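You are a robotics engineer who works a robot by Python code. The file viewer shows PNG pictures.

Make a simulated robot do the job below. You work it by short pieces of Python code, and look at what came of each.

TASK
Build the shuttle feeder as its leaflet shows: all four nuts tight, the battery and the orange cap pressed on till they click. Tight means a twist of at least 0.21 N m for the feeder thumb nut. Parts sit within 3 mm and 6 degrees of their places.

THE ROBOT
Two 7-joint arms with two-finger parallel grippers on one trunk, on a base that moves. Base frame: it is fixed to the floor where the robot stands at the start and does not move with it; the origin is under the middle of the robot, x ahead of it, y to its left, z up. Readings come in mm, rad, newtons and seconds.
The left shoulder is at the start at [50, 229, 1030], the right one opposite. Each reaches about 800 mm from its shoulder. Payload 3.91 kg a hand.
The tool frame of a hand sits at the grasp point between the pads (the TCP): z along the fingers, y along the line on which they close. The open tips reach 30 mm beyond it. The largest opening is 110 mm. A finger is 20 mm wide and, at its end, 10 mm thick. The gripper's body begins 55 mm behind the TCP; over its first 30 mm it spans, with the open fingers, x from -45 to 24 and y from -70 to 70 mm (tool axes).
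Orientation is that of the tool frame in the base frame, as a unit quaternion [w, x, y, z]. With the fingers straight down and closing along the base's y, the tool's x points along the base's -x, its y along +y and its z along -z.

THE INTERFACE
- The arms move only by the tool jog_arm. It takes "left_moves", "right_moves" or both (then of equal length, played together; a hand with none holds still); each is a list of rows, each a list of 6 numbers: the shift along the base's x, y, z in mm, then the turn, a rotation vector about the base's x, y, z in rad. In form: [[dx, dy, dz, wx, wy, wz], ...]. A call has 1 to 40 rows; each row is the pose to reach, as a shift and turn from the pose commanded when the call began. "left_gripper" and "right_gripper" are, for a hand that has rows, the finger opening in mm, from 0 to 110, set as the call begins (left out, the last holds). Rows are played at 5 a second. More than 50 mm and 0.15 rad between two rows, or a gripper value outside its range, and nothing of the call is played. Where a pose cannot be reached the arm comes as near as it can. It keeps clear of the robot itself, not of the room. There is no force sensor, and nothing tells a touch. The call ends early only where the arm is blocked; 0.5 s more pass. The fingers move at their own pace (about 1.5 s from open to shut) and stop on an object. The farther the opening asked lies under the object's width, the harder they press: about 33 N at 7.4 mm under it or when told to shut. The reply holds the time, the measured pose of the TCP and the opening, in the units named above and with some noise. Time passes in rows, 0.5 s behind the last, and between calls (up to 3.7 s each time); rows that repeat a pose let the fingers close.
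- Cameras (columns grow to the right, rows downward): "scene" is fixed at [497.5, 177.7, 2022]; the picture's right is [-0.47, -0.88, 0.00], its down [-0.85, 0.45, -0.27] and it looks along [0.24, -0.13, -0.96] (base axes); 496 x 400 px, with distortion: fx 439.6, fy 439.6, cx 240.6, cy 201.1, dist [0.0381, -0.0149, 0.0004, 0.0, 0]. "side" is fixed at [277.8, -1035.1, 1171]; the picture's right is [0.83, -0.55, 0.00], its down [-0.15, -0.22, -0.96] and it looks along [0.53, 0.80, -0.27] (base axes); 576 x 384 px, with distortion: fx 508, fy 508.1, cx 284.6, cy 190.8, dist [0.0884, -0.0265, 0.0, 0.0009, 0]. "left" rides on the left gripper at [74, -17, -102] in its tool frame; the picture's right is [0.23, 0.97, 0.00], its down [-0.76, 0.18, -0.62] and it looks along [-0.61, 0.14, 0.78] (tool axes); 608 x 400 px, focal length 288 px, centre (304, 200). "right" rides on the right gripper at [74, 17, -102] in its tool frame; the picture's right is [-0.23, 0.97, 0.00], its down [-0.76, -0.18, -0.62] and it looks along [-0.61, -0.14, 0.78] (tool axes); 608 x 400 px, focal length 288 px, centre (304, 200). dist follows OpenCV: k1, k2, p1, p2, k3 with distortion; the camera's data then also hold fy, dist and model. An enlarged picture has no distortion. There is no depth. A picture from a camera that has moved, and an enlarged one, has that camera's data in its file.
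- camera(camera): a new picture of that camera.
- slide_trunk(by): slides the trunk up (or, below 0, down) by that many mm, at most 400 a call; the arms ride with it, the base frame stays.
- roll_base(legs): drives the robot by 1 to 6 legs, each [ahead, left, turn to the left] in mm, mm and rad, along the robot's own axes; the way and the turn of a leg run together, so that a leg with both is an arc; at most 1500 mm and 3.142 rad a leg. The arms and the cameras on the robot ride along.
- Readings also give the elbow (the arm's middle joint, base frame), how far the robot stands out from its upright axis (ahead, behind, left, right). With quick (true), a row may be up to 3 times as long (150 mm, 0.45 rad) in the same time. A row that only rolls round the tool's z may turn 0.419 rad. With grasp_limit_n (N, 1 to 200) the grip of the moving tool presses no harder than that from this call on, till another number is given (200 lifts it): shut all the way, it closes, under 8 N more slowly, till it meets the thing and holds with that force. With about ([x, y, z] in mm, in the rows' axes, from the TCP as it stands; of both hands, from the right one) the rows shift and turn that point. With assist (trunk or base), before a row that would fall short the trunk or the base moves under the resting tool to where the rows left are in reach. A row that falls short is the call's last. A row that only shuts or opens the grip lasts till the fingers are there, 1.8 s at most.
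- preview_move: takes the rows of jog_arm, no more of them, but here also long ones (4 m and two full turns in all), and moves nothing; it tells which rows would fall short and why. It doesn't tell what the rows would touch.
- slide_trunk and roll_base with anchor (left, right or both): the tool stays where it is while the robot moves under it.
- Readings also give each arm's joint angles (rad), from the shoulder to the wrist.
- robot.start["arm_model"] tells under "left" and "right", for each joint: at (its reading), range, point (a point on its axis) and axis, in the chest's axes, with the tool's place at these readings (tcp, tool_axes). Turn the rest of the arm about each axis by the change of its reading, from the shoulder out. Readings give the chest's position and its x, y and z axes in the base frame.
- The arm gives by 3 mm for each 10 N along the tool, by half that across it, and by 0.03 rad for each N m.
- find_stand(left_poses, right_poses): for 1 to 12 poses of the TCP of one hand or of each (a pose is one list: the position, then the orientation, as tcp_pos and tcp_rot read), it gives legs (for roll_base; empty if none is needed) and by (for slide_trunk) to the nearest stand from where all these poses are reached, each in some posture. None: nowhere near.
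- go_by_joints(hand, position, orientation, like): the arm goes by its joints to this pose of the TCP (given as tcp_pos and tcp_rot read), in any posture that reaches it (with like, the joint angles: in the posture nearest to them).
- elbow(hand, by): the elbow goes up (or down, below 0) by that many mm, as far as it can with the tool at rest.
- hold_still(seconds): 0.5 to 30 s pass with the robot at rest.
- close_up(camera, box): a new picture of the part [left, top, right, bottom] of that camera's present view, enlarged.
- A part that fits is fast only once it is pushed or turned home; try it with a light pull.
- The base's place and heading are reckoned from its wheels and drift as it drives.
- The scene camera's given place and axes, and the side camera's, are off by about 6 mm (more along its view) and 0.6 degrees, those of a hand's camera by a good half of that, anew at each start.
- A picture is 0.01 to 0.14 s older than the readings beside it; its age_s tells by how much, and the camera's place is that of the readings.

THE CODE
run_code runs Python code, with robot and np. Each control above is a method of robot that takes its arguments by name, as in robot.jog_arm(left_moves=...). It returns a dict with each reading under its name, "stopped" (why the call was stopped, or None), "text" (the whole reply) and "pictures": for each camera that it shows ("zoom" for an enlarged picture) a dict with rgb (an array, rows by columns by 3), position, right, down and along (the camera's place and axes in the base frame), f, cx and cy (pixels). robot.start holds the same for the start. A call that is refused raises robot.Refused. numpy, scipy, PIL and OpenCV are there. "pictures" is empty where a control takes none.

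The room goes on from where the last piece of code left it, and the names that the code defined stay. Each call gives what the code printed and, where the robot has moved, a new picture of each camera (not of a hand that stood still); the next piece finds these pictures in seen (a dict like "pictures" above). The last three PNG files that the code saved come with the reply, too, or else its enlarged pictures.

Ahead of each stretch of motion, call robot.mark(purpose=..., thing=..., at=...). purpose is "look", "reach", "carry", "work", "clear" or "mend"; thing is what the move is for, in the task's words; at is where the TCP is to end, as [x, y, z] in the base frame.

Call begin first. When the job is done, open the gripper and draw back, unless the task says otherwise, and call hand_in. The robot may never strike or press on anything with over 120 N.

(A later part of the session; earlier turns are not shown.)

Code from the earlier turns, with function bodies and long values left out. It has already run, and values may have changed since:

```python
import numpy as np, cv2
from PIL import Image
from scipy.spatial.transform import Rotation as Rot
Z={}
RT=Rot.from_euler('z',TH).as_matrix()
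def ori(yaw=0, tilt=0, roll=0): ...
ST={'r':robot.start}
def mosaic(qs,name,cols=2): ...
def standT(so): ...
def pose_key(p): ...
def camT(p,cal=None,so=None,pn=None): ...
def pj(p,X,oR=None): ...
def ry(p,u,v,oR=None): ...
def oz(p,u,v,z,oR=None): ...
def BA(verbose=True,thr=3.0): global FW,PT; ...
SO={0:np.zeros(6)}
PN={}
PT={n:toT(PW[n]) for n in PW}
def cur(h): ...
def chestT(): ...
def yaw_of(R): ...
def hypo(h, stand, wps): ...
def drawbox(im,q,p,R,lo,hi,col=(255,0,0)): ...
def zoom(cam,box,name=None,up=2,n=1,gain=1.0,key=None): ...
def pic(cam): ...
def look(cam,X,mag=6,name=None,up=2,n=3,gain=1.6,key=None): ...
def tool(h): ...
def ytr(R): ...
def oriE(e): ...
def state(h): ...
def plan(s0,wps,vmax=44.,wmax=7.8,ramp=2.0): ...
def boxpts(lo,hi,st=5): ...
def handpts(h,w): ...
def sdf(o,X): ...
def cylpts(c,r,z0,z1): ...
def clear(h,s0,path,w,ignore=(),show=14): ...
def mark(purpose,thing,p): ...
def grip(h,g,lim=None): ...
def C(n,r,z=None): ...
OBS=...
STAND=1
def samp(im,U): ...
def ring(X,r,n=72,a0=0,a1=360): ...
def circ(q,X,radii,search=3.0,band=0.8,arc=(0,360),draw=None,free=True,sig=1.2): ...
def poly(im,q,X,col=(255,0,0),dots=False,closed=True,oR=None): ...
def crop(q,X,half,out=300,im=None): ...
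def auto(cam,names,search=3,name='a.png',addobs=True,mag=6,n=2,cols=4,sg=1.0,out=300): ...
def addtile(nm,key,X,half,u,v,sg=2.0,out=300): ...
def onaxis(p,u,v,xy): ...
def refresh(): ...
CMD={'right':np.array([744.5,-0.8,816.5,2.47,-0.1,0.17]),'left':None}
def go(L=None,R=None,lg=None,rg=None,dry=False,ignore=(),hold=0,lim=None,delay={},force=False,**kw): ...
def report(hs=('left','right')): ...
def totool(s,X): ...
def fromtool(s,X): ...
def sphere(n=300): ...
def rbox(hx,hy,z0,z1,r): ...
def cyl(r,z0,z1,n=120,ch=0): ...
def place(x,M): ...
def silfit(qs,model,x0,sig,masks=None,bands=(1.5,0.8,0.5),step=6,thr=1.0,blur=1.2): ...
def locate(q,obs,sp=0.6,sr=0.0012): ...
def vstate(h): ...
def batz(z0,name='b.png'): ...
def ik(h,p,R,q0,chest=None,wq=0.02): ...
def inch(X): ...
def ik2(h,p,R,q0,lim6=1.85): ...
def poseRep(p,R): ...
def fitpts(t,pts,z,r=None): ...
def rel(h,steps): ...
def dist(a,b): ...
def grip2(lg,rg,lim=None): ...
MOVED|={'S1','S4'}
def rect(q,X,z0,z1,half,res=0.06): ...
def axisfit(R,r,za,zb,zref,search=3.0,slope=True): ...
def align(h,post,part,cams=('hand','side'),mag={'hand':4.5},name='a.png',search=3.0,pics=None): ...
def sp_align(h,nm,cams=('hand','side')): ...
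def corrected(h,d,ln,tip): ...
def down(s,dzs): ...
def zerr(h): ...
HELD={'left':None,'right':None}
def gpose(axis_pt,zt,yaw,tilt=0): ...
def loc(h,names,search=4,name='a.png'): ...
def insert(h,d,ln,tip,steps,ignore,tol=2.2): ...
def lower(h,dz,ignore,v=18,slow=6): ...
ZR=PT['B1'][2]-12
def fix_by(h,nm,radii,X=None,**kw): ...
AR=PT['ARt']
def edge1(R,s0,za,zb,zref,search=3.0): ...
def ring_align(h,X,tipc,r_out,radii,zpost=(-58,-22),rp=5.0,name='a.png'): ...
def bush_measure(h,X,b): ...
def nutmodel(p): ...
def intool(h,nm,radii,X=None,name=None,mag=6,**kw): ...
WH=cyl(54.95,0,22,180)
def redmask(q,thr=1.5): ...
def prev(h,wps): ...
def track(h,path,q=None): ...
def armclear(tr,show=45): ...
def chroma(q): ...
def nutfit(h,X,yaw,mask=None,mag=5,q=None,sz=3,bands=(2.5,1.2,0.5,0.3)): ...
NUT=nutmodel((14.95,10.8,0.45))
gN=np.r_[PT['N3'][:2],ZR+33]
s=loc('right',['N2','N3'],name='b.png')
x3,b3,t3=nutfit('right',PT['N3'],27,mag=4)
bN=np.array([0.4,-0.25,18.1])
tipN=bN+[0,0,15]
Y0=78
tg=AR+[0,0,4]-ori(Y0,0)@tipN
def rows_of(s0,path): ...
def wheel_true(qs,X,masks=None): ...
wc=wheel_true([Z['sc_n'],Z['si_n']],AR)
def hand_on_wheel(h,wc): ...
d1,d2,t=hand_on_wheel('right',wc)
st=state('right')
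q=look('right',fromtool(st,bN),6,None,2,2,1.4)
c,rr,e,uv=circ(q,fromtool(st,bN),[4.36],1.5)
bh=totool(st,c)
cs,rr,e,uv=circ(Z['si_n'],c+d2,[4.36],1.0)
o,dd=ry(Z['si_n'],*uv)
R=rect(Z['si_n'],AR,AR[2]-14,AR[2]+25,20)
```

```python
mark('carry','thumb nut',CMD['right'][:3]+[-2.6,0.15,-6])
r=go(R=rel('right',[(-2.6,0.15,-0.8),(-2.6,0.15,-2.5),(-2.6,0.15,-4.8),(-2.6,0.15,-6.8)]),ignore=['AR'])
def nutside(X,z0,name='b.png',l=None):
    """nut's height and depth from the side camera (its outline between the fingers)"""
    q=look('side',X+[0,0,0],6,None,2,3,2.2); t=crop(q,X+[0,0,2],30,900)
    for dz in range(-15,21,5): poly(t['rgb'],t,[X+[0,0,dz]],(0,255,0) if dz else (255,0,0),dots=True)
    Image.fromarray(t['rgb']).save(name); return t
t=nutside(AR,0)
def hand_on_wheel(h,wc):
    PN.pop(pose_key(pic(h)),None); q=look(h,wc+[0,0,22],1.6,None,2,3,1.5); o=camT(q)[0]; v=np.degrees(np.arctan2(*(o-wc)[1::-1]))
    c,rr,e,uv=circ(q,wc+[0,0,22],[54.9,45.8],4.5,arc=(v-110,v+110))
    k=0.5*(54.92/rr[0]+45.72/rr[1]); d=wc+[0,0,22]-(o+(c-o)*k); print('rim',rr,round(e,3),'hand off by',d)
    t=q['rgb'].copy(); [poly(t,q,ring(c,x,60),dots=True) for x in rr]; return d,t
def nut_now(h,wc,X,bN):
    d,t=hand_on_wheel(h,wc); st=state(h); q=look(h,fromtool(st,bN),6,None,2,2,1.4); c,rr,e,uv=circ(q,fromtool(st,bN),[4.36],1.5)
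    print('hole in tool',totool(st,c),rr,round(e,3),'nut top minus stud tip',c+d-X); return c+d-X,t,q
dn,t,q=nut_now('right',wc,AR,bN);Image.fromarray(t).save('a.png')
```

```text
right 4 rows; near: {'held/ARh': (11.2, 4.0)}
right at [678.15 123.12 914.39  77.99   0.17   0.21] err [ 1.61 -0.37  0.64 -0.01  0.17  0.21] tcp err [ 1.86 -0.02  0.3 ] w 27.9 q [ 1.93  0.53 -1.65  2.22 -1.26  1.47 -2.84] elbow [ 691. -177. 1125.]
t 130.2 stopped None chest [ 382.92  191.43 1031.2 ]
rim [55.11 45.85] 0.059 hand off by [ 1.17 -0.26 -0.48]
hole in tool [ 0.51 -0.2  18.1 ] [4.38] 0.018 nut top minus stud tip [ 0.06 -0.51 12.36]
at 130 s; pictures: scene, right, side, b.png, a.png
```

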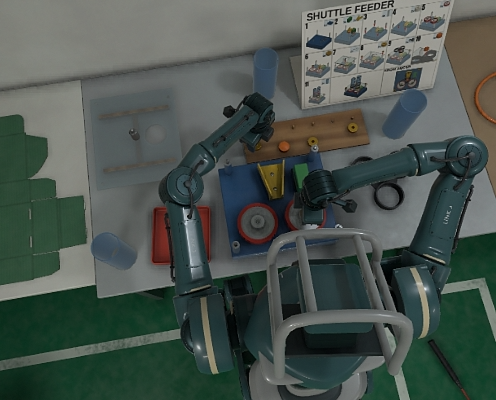

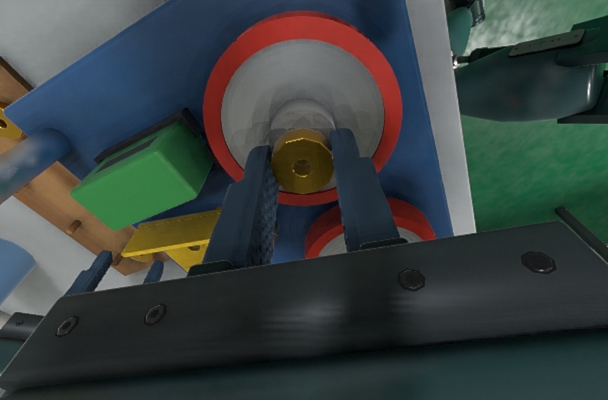

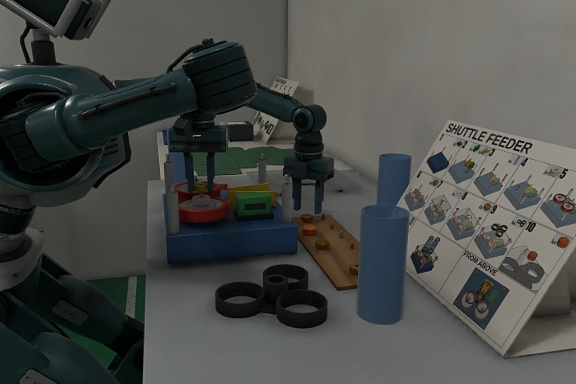

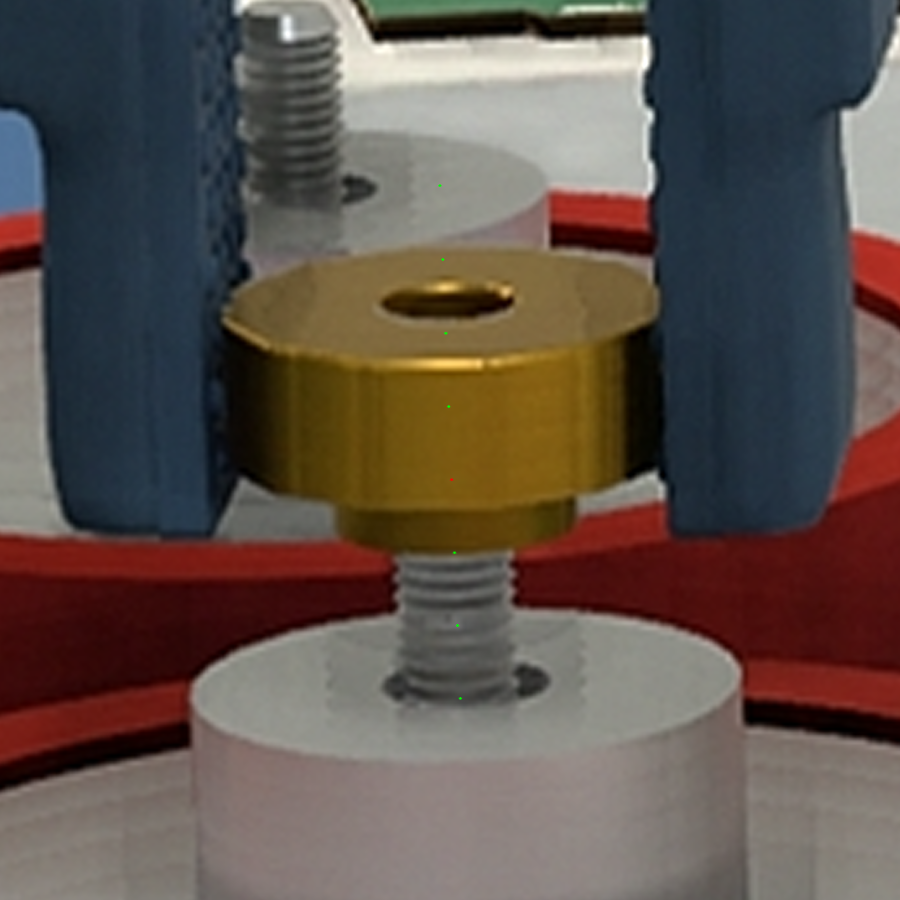

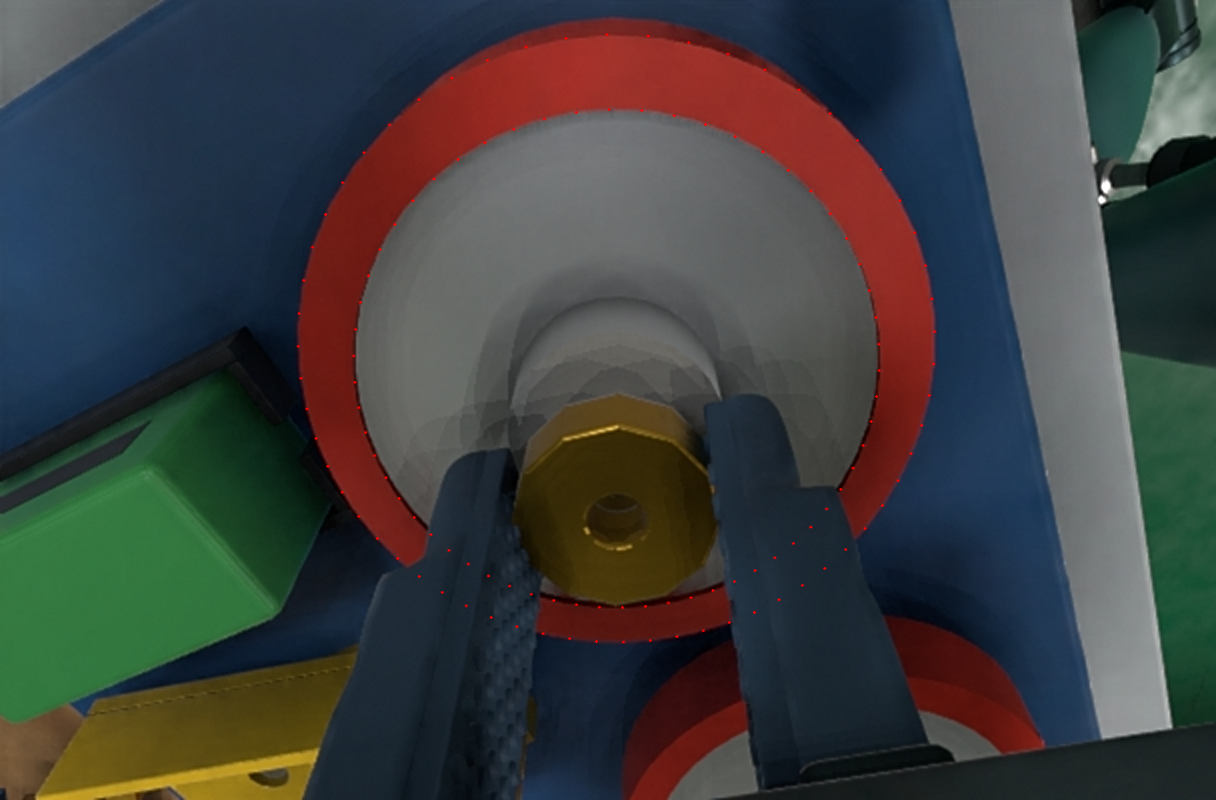

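```python
import inspect
ims=[]
for c in ['scene','side','left','right']:
    q=pic(c); ims.append(cv2.resize(q['rgb'],(760,500)))
Image.fromarray(np.vstack([np.hstack(ims[:2]),np.hstack(ims[2:])])).save('a.png')
t=nutside(AR,0)
print(state('right'),state('left'),zerr('right'))
r=ST['r']; print({k:v for k,v in r.items() if k not in('pictures','text')})
```

```text
[678.15 123.12 914.39  77.99   0.17   0.21] [ 934.64  211.84  823.11 -133.67    0.23    0.  ] 0.46991187916239596
{'stopped': None, 'time': 130.2, 'left_tcp_pos': [958.5, -103.2, 824.8], 'left_tcp_rot': [0.001, 0.971, 0.239, -0.002], 'left_width': 43.9, 'left_joint angles': [1.758, 0.07, -2.002, 1.035, 1.96, -1.318, -1.459], 'left_elbow': [835.1, 161.8, 1080.4], 'right_tcp_pos': [686.7, -103.4, 914.1], 'right_tcp_rot': [0.001, -0.494, 0.869, 0.003], 'right_width': 27.9, 'right_joint angles': [1.929, 0.531, -1.646, 2.22, -1.257, 1.47, -2.838], 'right_elbow': [597.4, -390.1, 1125.1], "right joints allow a turn about the tool's z of": [6.283, -0.175], 'trunk travel left (down, up)': [-250.0, 253.0], 'robot x, y, heading': [423.3, 58.1, -0.324], 'stands out': [617.0, 295.0, 306.0, 426.0], 'chest position': [424.2, 57.7, 1031.2], 'chest axes': [[0.9472, -0.3206, 0.0], [0.3206, 0.9472, 0.0], [0.0, -0.0001, 1.0]]}
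at 130 s; pictures: a.png, b.png
```

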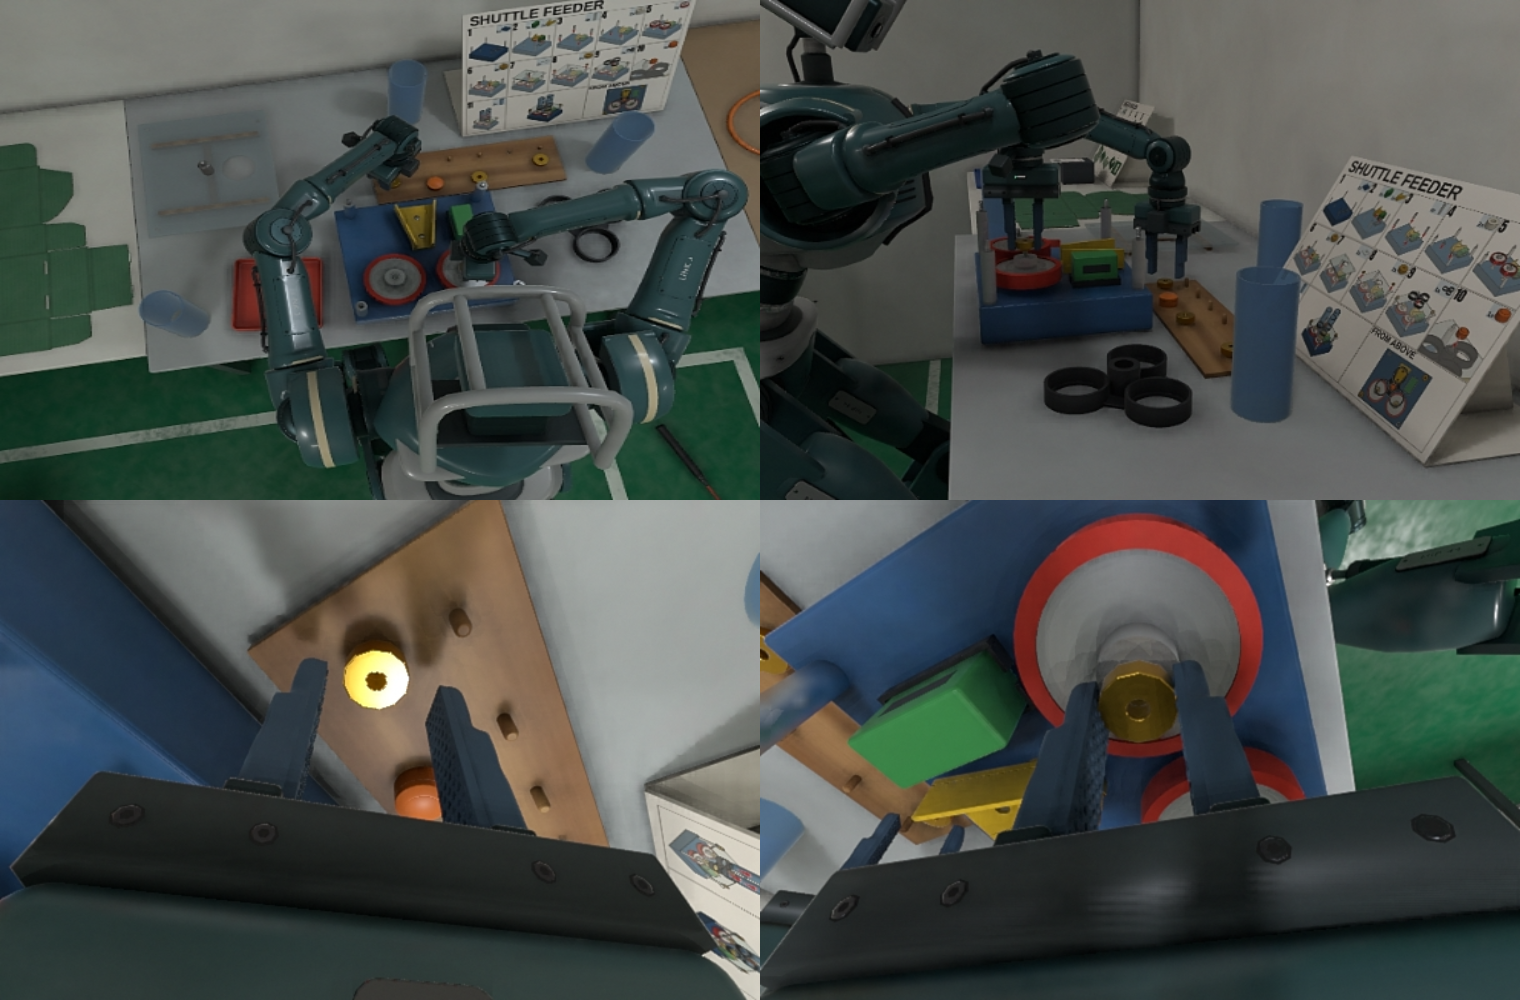

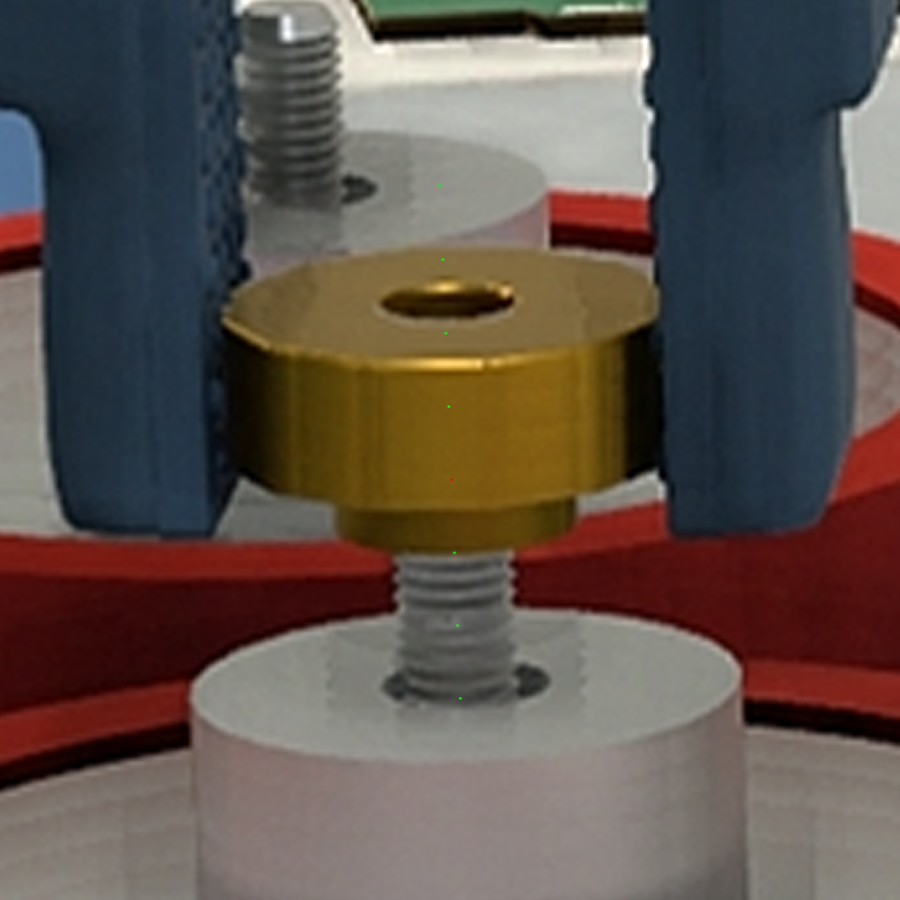

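```python
mark('work','thumb nut on the right axle',[AR[0],AR[1],910])
e0=zerr('right'); print(e0)
go(R=rel('right',[(0,0,-1.5),(0,0,-3),(0,0,-4)]),ignore=['AR','ARw','ARh','ARb'])
print(zerr('right'))
d,t,q=nut_now('right',wc,AR,bN)
nutside(AR,0);
```

```text
0.46991187916239596
right 3 rows; near: {}
right at [677.63 124.01 910.98  77.97   0.08   0.17] err [ 1.09  0.52  1.23 -0.03  0.08  0.17] tcp err [ 2.02 -0.17 -0.3 ] w 28.0 q [ 1.92  0.53 -1.65  2.22 -1.27  1.46 -2.84] elbow [ 695. -178. 1123.]
t 131.0 stopped None chest [ 382.92  191.43 1031.2 ]
0.46555450176629165
rim [55.31 46.03] 0.052 hand off by [ 1.79 -1.06 -1.03]
hole in tool [ 0.49 -0.2  18.1 ] [4.39] 0.014 nut top minus stud tip [ 0.17 -0.43  8.4 ]
at 131 s; pictures: scene, right, side, b.png
```

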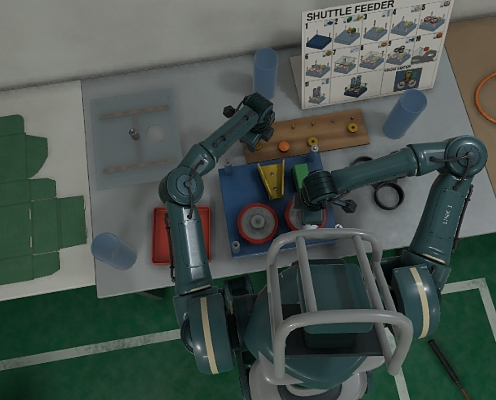

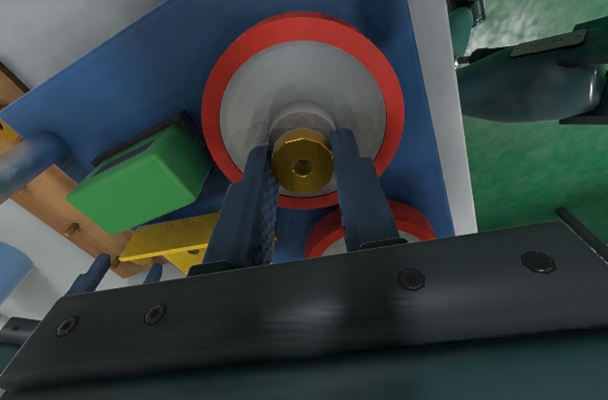

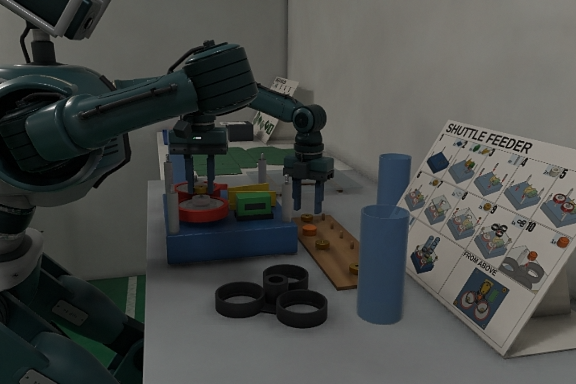

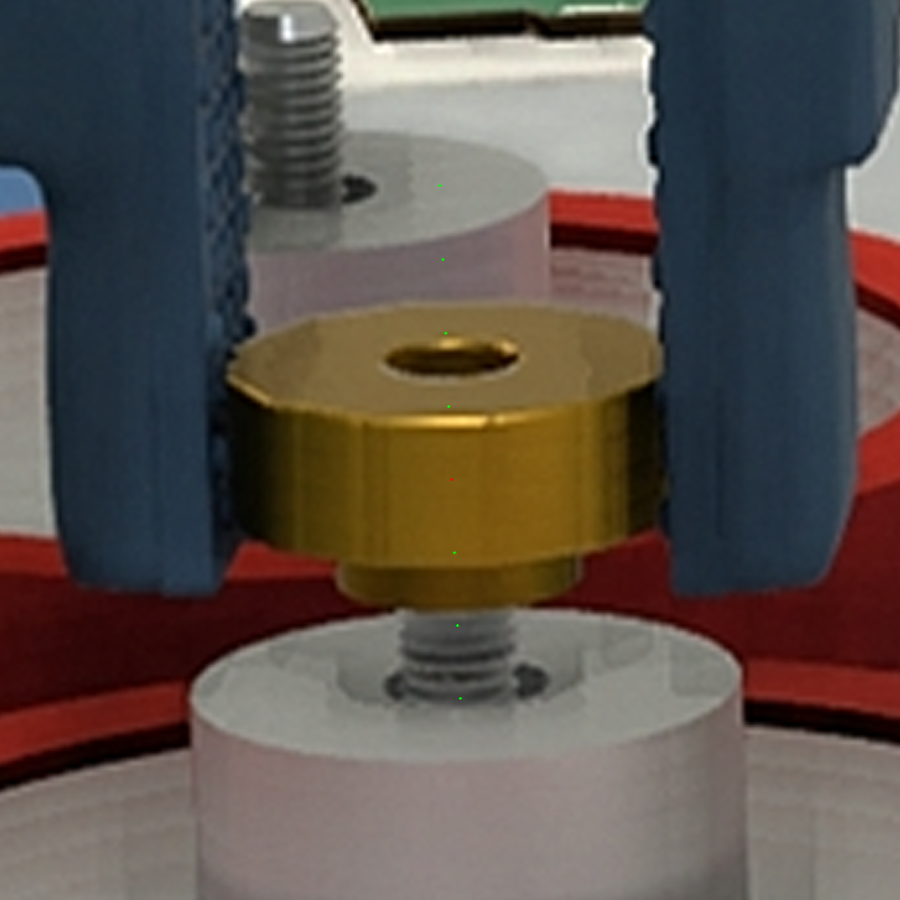

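```python
mark('work','thumb nut on the right axle',[AR[0],AR[1],904])
go(R=rel('right',[(0,0,-2),(0,0,-4),(0,0,-5.5),(0,0,-6.3)]),ignore=['AR','ARw','ARh','ARb'])
print(zerr('right'))
d,t,q=nut_now('right',wc,AR,bN)
nutside(AR,0);
```

```text
right 4 rows; near: {}
right at [678.35 122.91 907.91  77.93   0.16   0.1 ] err [ 1.81 -0.58  4.46 -0.07  0.16  0.1 ] tcp err [2.8  1.25 5.  ] w 26.9 q [ 1.92  0.53 -1.66  2.23 -1.28  1.46 -2.83] elbow [ 694. -175. 1128.]
t 132.1 stopped None chest [ 381.37  191.01 1032.8 ]
4.730334545848564
rim [55.03 45.8 ] 0.051 hand off by [ 0.67  0.28 -0.28]
hole in tool [-0.01 -0.2  18.1 ] [4.39] 0.018 nut top minus stud tip [-0.1   0.32  6.08]
at 132 s; pictures: scene, side, b.png
```

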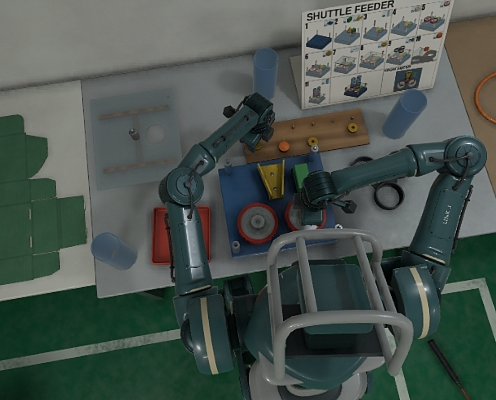

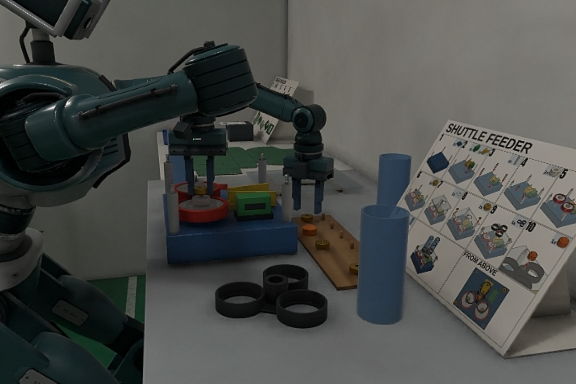

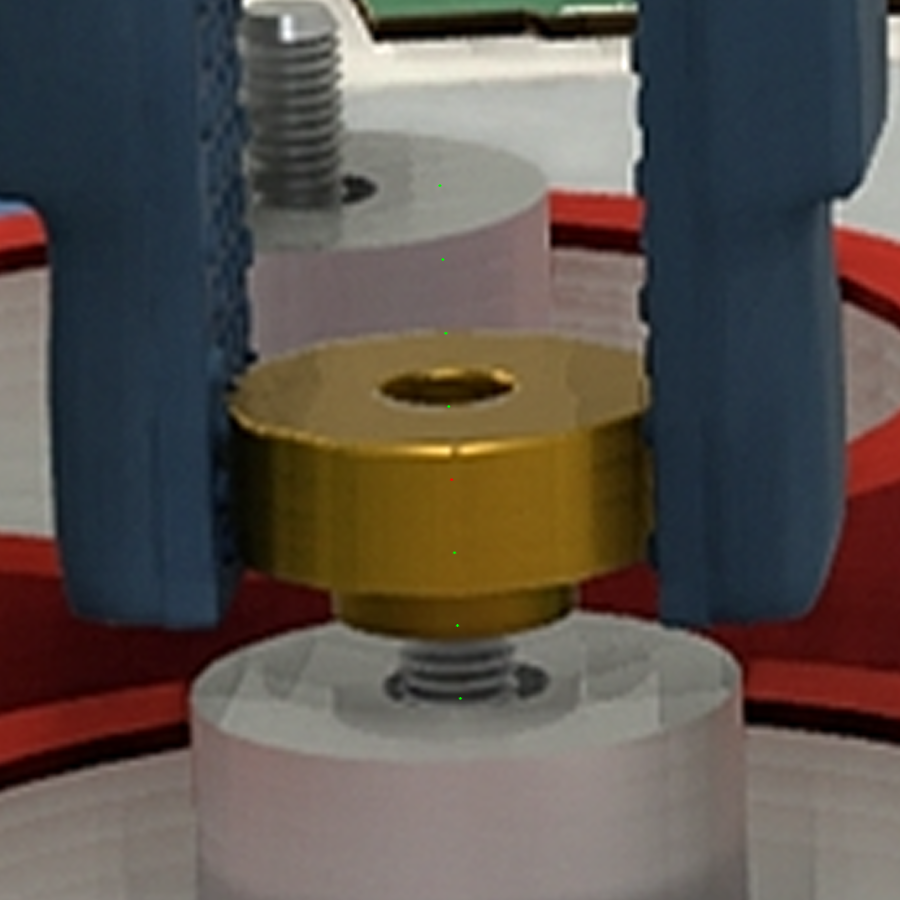

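```python
def stroke(h,dy,dz=0,step=23.0,pre=None):
    n=int(np.ceil(abs(dy)/step)); f=np.linspace(0,1,n+1)[1:]
    s=CMD[h].copy(); P=[]
    if pre is not None:
        s=s+np.r_[pre,[0]*(6-len(pre))]; P.append(s.copy())
    for x in f: P.append(s+[0,0,dz*x,dy*x,0,0])
    return np.array(P)
P=stroke('right',-326,0,pre=(-0.2,0.5,1.0))
print(robot.preview_move(right_moves=rows_of(CMD['right'],P))['text'])
P2=stroke('right',-326,-1.2,pre=(-0.2,0.5,1.0))
try: print(robot.preview_move(right_moves=rows_of(CMD['right'],P2))['text'])
except Exception as e: print(e)
print(rows_of(CMD['right'],P))
print(robot.start['arm_model']['right'])
```

```text
every row is in reach
every row is in reach
[[-0.02839, 0.53802, 0.99986, 0.0, 0.0, 0.0], [-0.02839, 0.53802, 0.99986, -5e-05, -0.0001, -0.37932], [-0.02839, 0.53802, 0.99986, -9e-05, -0.0002, -0.75864], [-0.02839, 0.53802, 0.99986, -0.00014, -0.0003, -1.13795], [-0.02839, 0.53802, 0.99986, -0.00018, -0.0004, -1.51727], [-0.02839, 0.53802, 0.99986, -0.00023, -0.0005, -1.89659], [-0.02839, 0.53802, 0.99986, -0.00027, -0.0006, -2.27591], [-0.02839, 0.53802, 0.99986, -0.00032, -0.0007, -2.65523], [-0.02839, 0.53802, 0.99986, -0.00036, -0.0008, -3.03455], [-0.02839, 0.53802, 0.99986, -0.00041, -0.0009, -3.41386], [-0.02839, 0.53802, 0.99986, -0.00045, -0.001, -3.79318], [-0.02839, 0.53802, 0.99986, -0.0005, -0.0011, -4.1725], [-0.02839, 0.53802, 0.99986, -0.00054, -0.0012, -4.55182], [-0.02839, 0.53802, 0.99986, -0.00059, -0.0013, -4.93114], [-0.02839, 0.53802, 0.99986, -0.00064, -0.0014, -5.31045], [-0.02839, 0.53802, 0.99986, -0.00068, -0.0015, -5.68977]]
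{'at': [2.05495, 0.57194, -1.22313, 1.82003, -0.96953, 2.00992, -1.68075], 'range': [[-1.15192, 2.96706], [-0.40143, 2.56563], [-2.56563, 2.56563], [0.03491, 2.51327], [-2.86234, 2.86234], [-2.00713, 2.00713], [-3.00197, 3.00197]], 'point': [[50.0, -164.6, 0.0], [50.0, -229.0, 0.0], [119.2, -279.3, 36.4], [286.5, -381.0, 132.1], [311.9, -301.2, 183.2], [332.2, -117.7, 269.9], [332.2, -117.7, 214.9]], 'axis': [[0.0, -1.0, 0.0], [0.4655, 0.0, -0.8851], [0.7442, -0.5413, 0.3914], [-0.6008, -0.2864, 0.7463], [0.0993, 0.8996, 0.4252], [-0.994, 0.1098, 0.0], [0.0, 0.0, -1.0]], 'slides': [False, False, False, False, False, False, False], 'tcp': [332.2, -117.7, 79.9], 'tool_axes': [[-1.0, 0.0, 0.0], [0.0, 1.0, 0.0], [0.0, 0.0, -1.0]]}
at 132 s; pictures: scene, side
```

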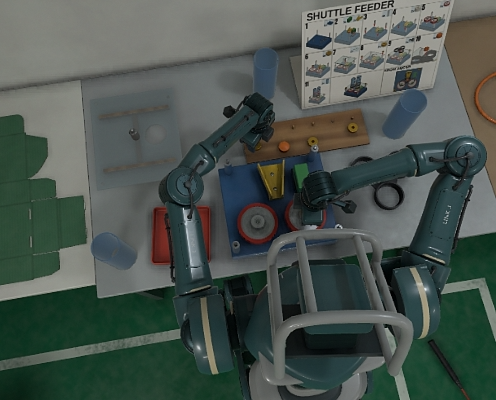

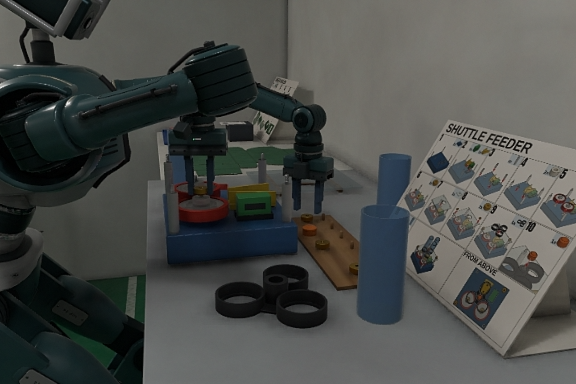

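```python
mark('work','thumb nut on the right axle',[AR[0],AR[1],904])
IG=['AR','ARw','ARh','ARb']
P=stroke('right',-180,0,pre=(-0.2,0.5,1.0))
go(R=P,ignore=IG)
print(zerr('right'))
st=state('right'); 
q=look('right',fromtool(st,bN),3,None,2,2,1.4); Image.fromarray(q['rgb']).save('a.png')
nutside(AR,0);
```

```text
right 9 rows; near: {}
right at [ 678.13  121.85  908.12 -101.89    0.26   -0.01] err [ 1.79 -2.14  3.67  0.11  0.26 -0.01] tcp err [ 2.38 -1.46  3.6 ] w 26.9 q [ 2.29  0.44 -2.    2.23 -1.08  1.15  0.17] elbow [ 657. -153. 1214.]
t 134.2 stopped None chest [ 381.56  191.39 1030.6 ]
3.633642457507335
at 134 s; pictures: scene, right, side, a.png, b.png
```

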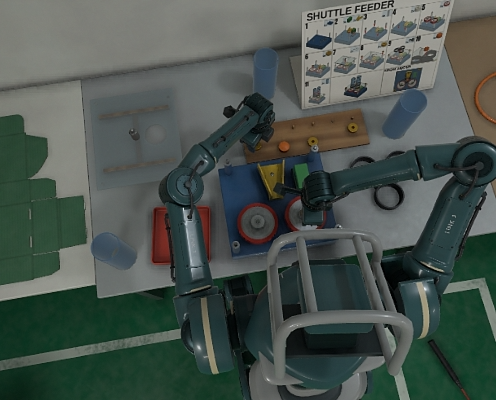

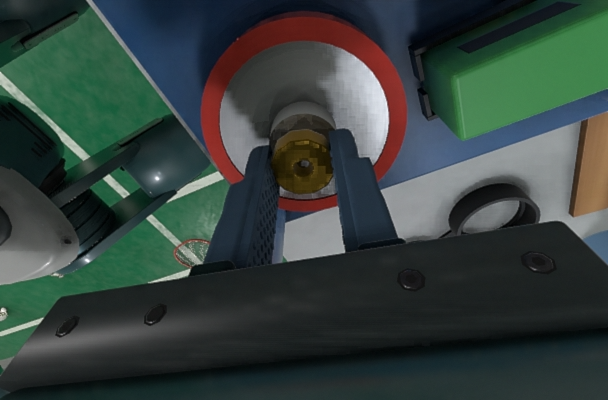

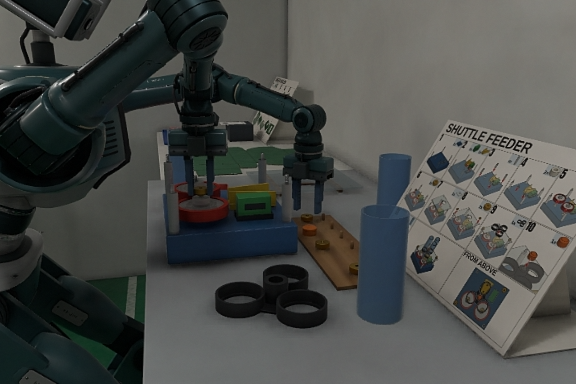

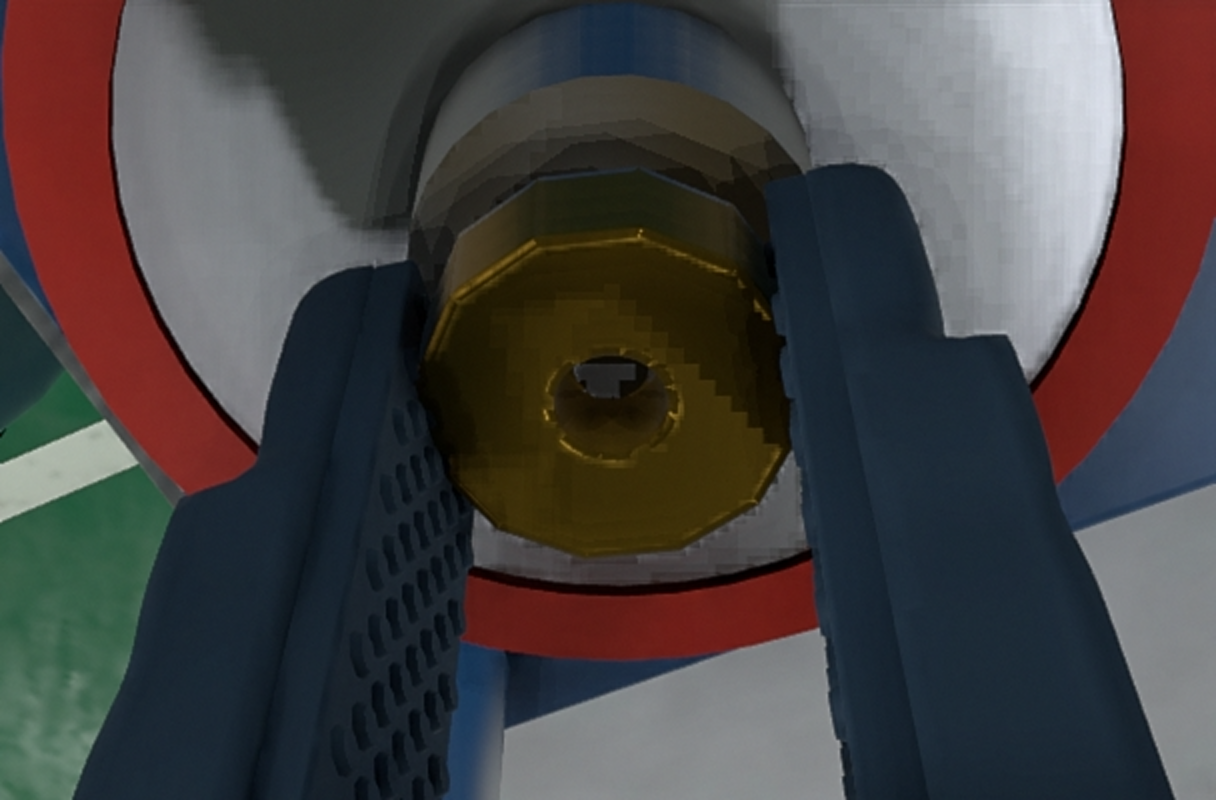

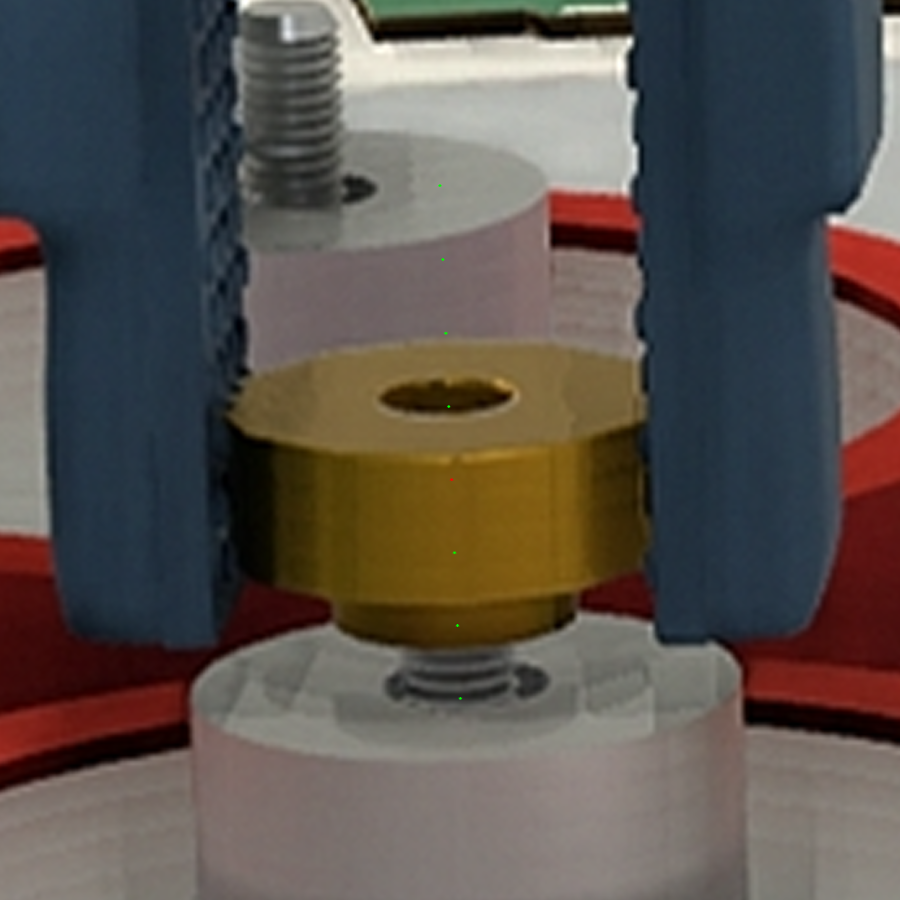

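```python
mark('work','thumb nut on the right axle',[AR[0],AR[1],906])
Z['nutA']=nutside(AR,0,'c.png')
P=stroke('right',-156,2.4)
go(R=P,ignore=IG)
print('zerr',zerr('right'))
Z['nutB']=nutside(AR,0,'c.png')
P=np.vstack([CMD['right'],stroke('right',330,0,step=23.7)])
go(R=P,rg=40,ignore=IG)
print('zerr',zerr('right'))
st=state('right'); 
X=np.array([AR[0],AR[1],AR[2]+4.9])
q=look('right',X,4,None,2,2,1.4); c,rr,e,uv=circ(q,X,[4.36],2.5); print(totool(st,c),rr,e)
Image.fromarray(q['rgb']).save('a.png')
Z['nutC']=nutside(AR,0)
```

```text
right 7 rows; near: {}
right at [ 678.64  123.91  907.33 -258.08    0.06    0.25] err [ 2.3  -0.08  0.48 -0.08  0.06  0.25] tcp err [ 1.43 -0.84  0.7 ] w 26.9 q [ 2.62  0.22 -2.33  2.22 -0.73  0.83  2.6 ] elbow [ 597.  -92. 1291.]
t 136.1 stopped None chest [ 381.91  191.62 1030.8 ]
zerr 0.590124628668832
right 15 rows; near: {}
right at [679.16 123.17 907.53  72.18  -0.05   0.15] err [ 2.82 -0.82  0.68  0.18 -0.05  0.15] tcp err [ 1.59 -0.68  1.  ] w 40.1 q [ 1.86  0.53 -1.6   2.23 -1.3   1.51 -2.72] elbow [ 699. -175. 1109.]
t 139.8 stopped None chest [ 381.63  190.57 1030.9 ]
zerr 0.8389447593735895
[-0.37 -0.67 19.17] [4.39] 0.024348323201034874
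at 140 s; pictures: scene, right, side, c.png, a.png, b.png
```

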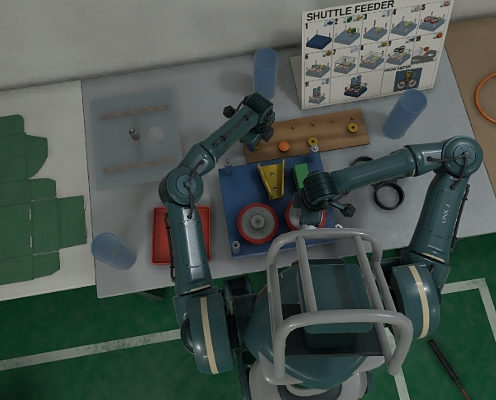

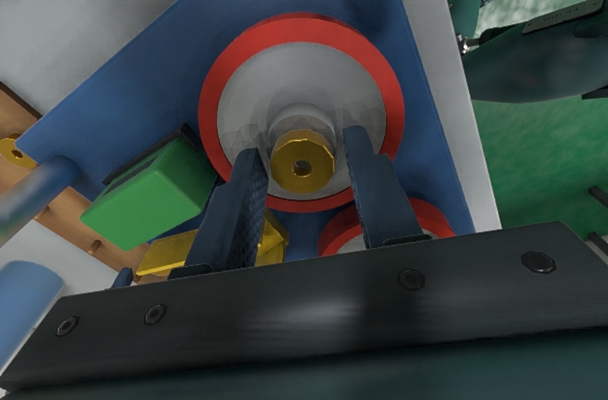

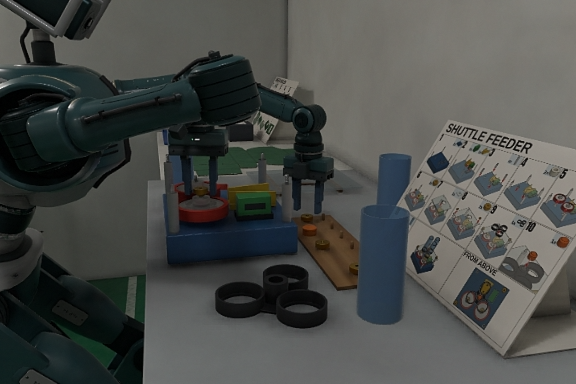

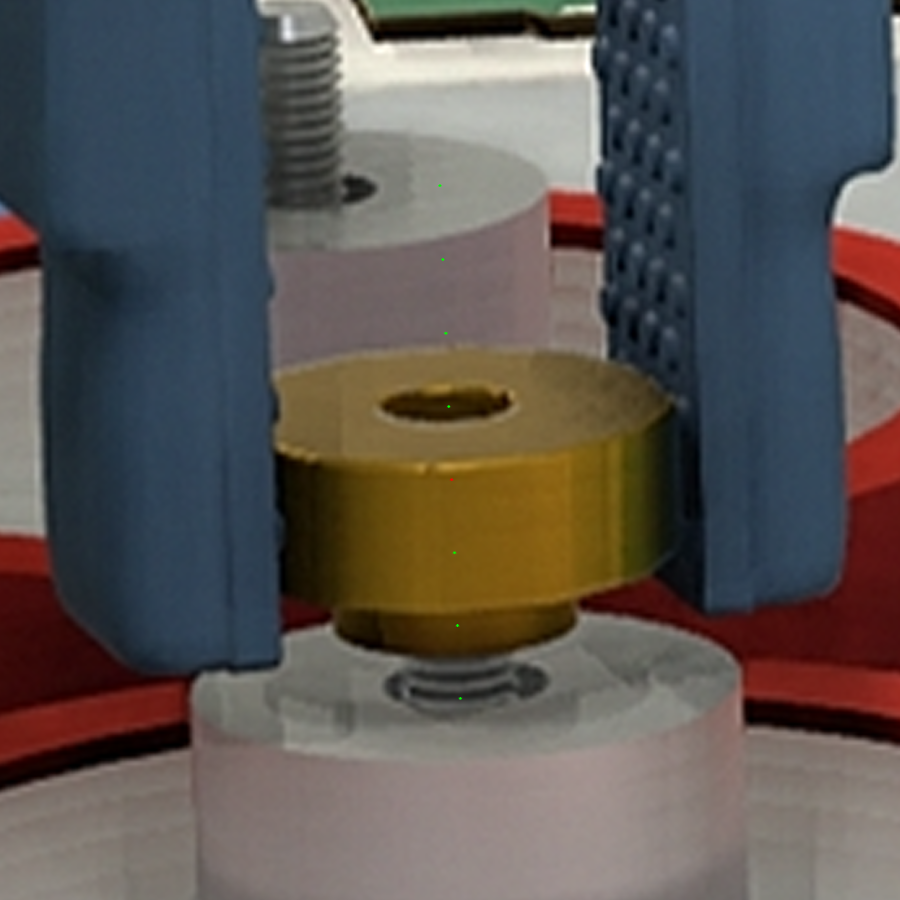

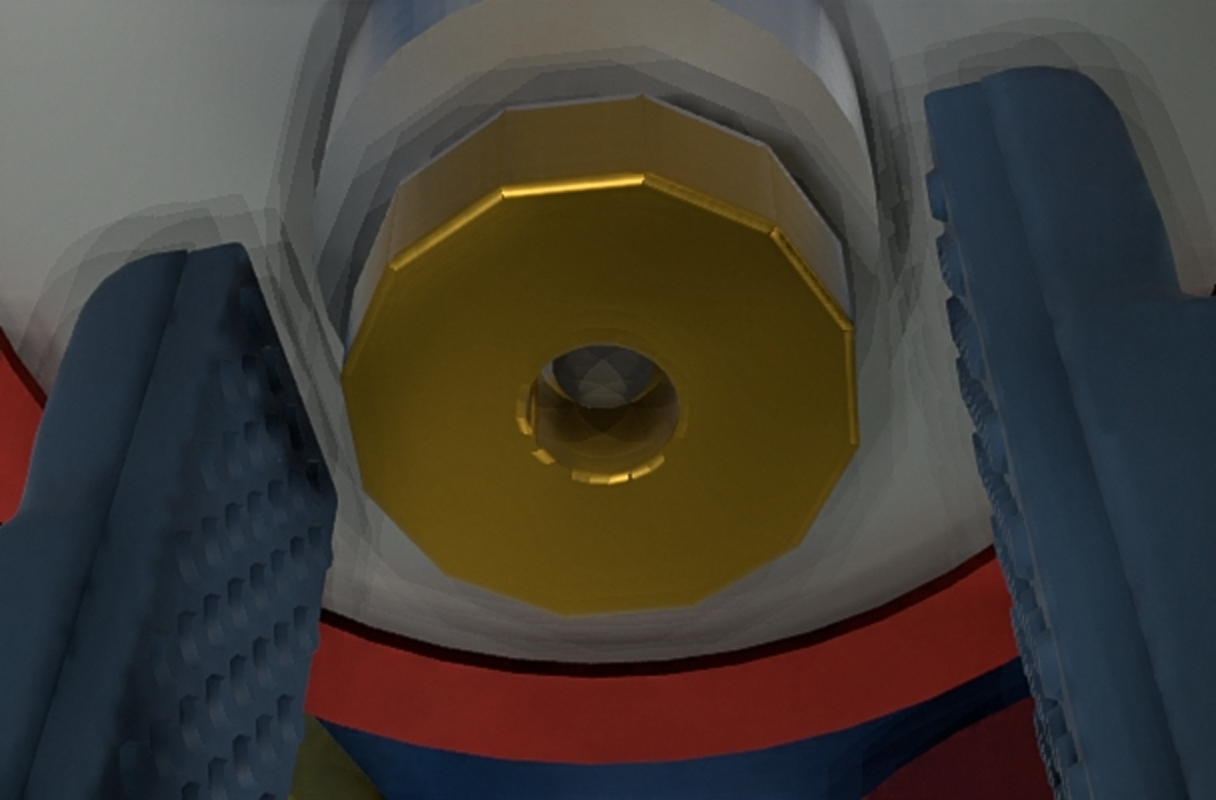

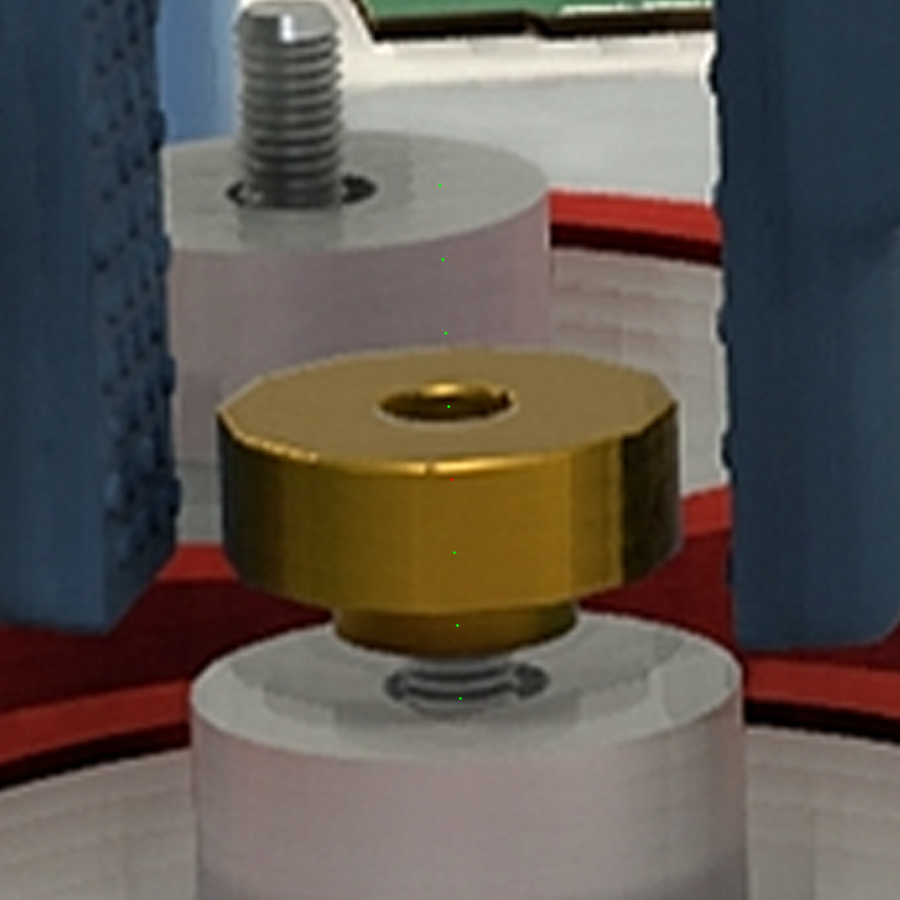

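```python
def nut_z(X,dz,yaw=0,name='b.png',mask=None):
    q=look('side',X+[0,0,0],6,None,2,3,1.6); best=None
    for y0 in (yaw,yaw+10,yaw+20):
        x,e,ims=silfit([chroma(q)],NUT,[X[0],X[1],X[2]+dz,y0,0,0],[0.3,0.3,2,10,0,0],bands=(1.5,0.7,0.4),step=4,thr=0.8,blur=1.2,masks=[mask])
        print('  ',x[:4]-np.r_[X,0],e)
    return x
nut_z(AR,4.9)
st=state('right')
x,b,im=nutfit('right',AR+[0,0,4.9],72+15,mag=4,sz=0.01); Image.fromarray(im).save('a.png')
```

```text
[-0.05  0.02  5.05 10.78] [(101, 0.169)]
   [-0.08  0.02  5.05 11.14] [(101, 0.15)]
   [-0.07  0.03  5.04 11.14] [(101, 0.159)]
right nut [680.05 123.61 888.36  87.64] [(153, 0.124)] tool [-0.7  -0.77 19.17] flats off by 0.5
at 140 s; pictures: a.png
```

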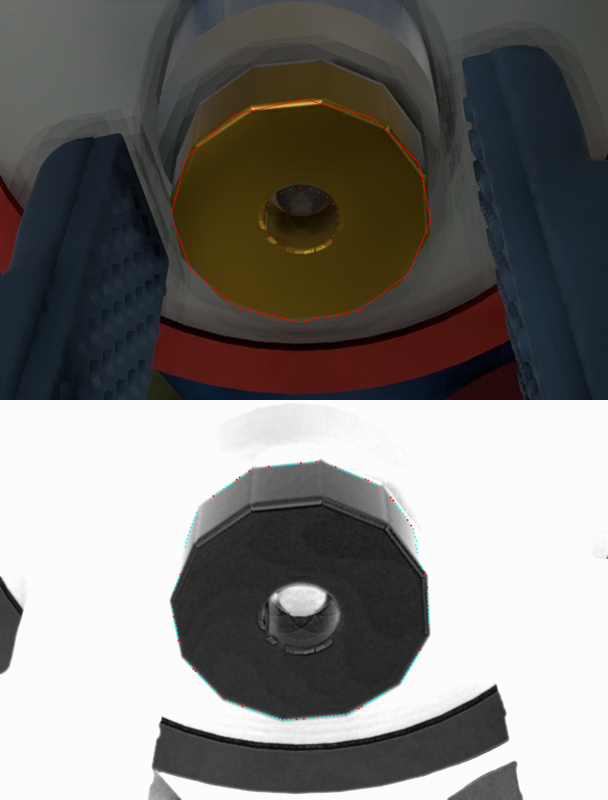

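```python
def cw(h,deg,ig,lim=20,g=True,pre=None):
    P=stroke(h,-deg,-1.25*deg/360,step=23.7,pre=pre)
    if g and pre is None: P=np.vstack([CMD[h],P])
    kw={h[0].upper():P}
    if g: kw[h[0]+'g']=0
    return go(ignore=ig,lim=lim,**kw)
def back(h,deg,ig,op=40,d=(0,0,0)):
    P=stroke(h,deg,0,step=23.7); f=np.linspace(0,1,len(P)+1)[1:]; P[:,:3]+=f[:,None]*np.array(d)
    return go(ignore=ig,**{h[0].upper():np.vstack([CMD[h],P]),h[0]+'g':op})
mark('work','thumb nut on the right axle',[AR[0],AR[1],905])
cw('right',330,IG); print('zerr',zerr('right'))
back('right',330,IG,d=(0.4,0.2,-0.3))
nut_z(AR,3.9)
x,b,im=nutfit('right',AR+[0,0,3.9],72+15,mag=4,sz=0.01); Image.fromarray(im).save('a.png')
nutside(AR,0);
```

```text
right 15 rows; near: {}
right at [ 677.57  121.71  906.19 -258.41   -0.48    0.08] err [ 1.23 -2.28  0.48 -0.41 -0.48  0.08] tcp err [ 2.1  -1.24  0.05] w 27.5 q [ 2.6   0.24 -2.31  2.23 -0.77  0.85  2.64] elbow [ 601.  -94. 1288.]
t 143.9 stopped None chest [ 382.61  190.17 1031.  ]
zerr 0.2650962716218146
right 15 rows; near: {}
right at [679.95 125.04 907.18  72.2    0.04   0.02] err [3.21 0.85 1.77 0.2  0.04 0.02] tcp err [3.26 1.1  1.55] w 40.7 q [ 1.86  0.53 -1.6   2.22 -1.31  1.51 -2.71] elbow [ 699. -176. 1111.]
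t 147.6 stopped None chest [ 382.29  191.43 1031.3 ]
   [0.2  2.29 3.38 0.01] [(107, 0.108)]
   [ 0.21  0.6   3.84 10.76] [(114, 0.196)]
   [ 0.2   0.79  3.8  11.13] [(112, 0.196)]
right nut [680.31 124.5  887.36  91.99] [(164, 0.078)] tool [ 0.41 -0.51 19.82] flats off by 4.8
at 148 s; pictures: scene, side, a.png, b.png
```

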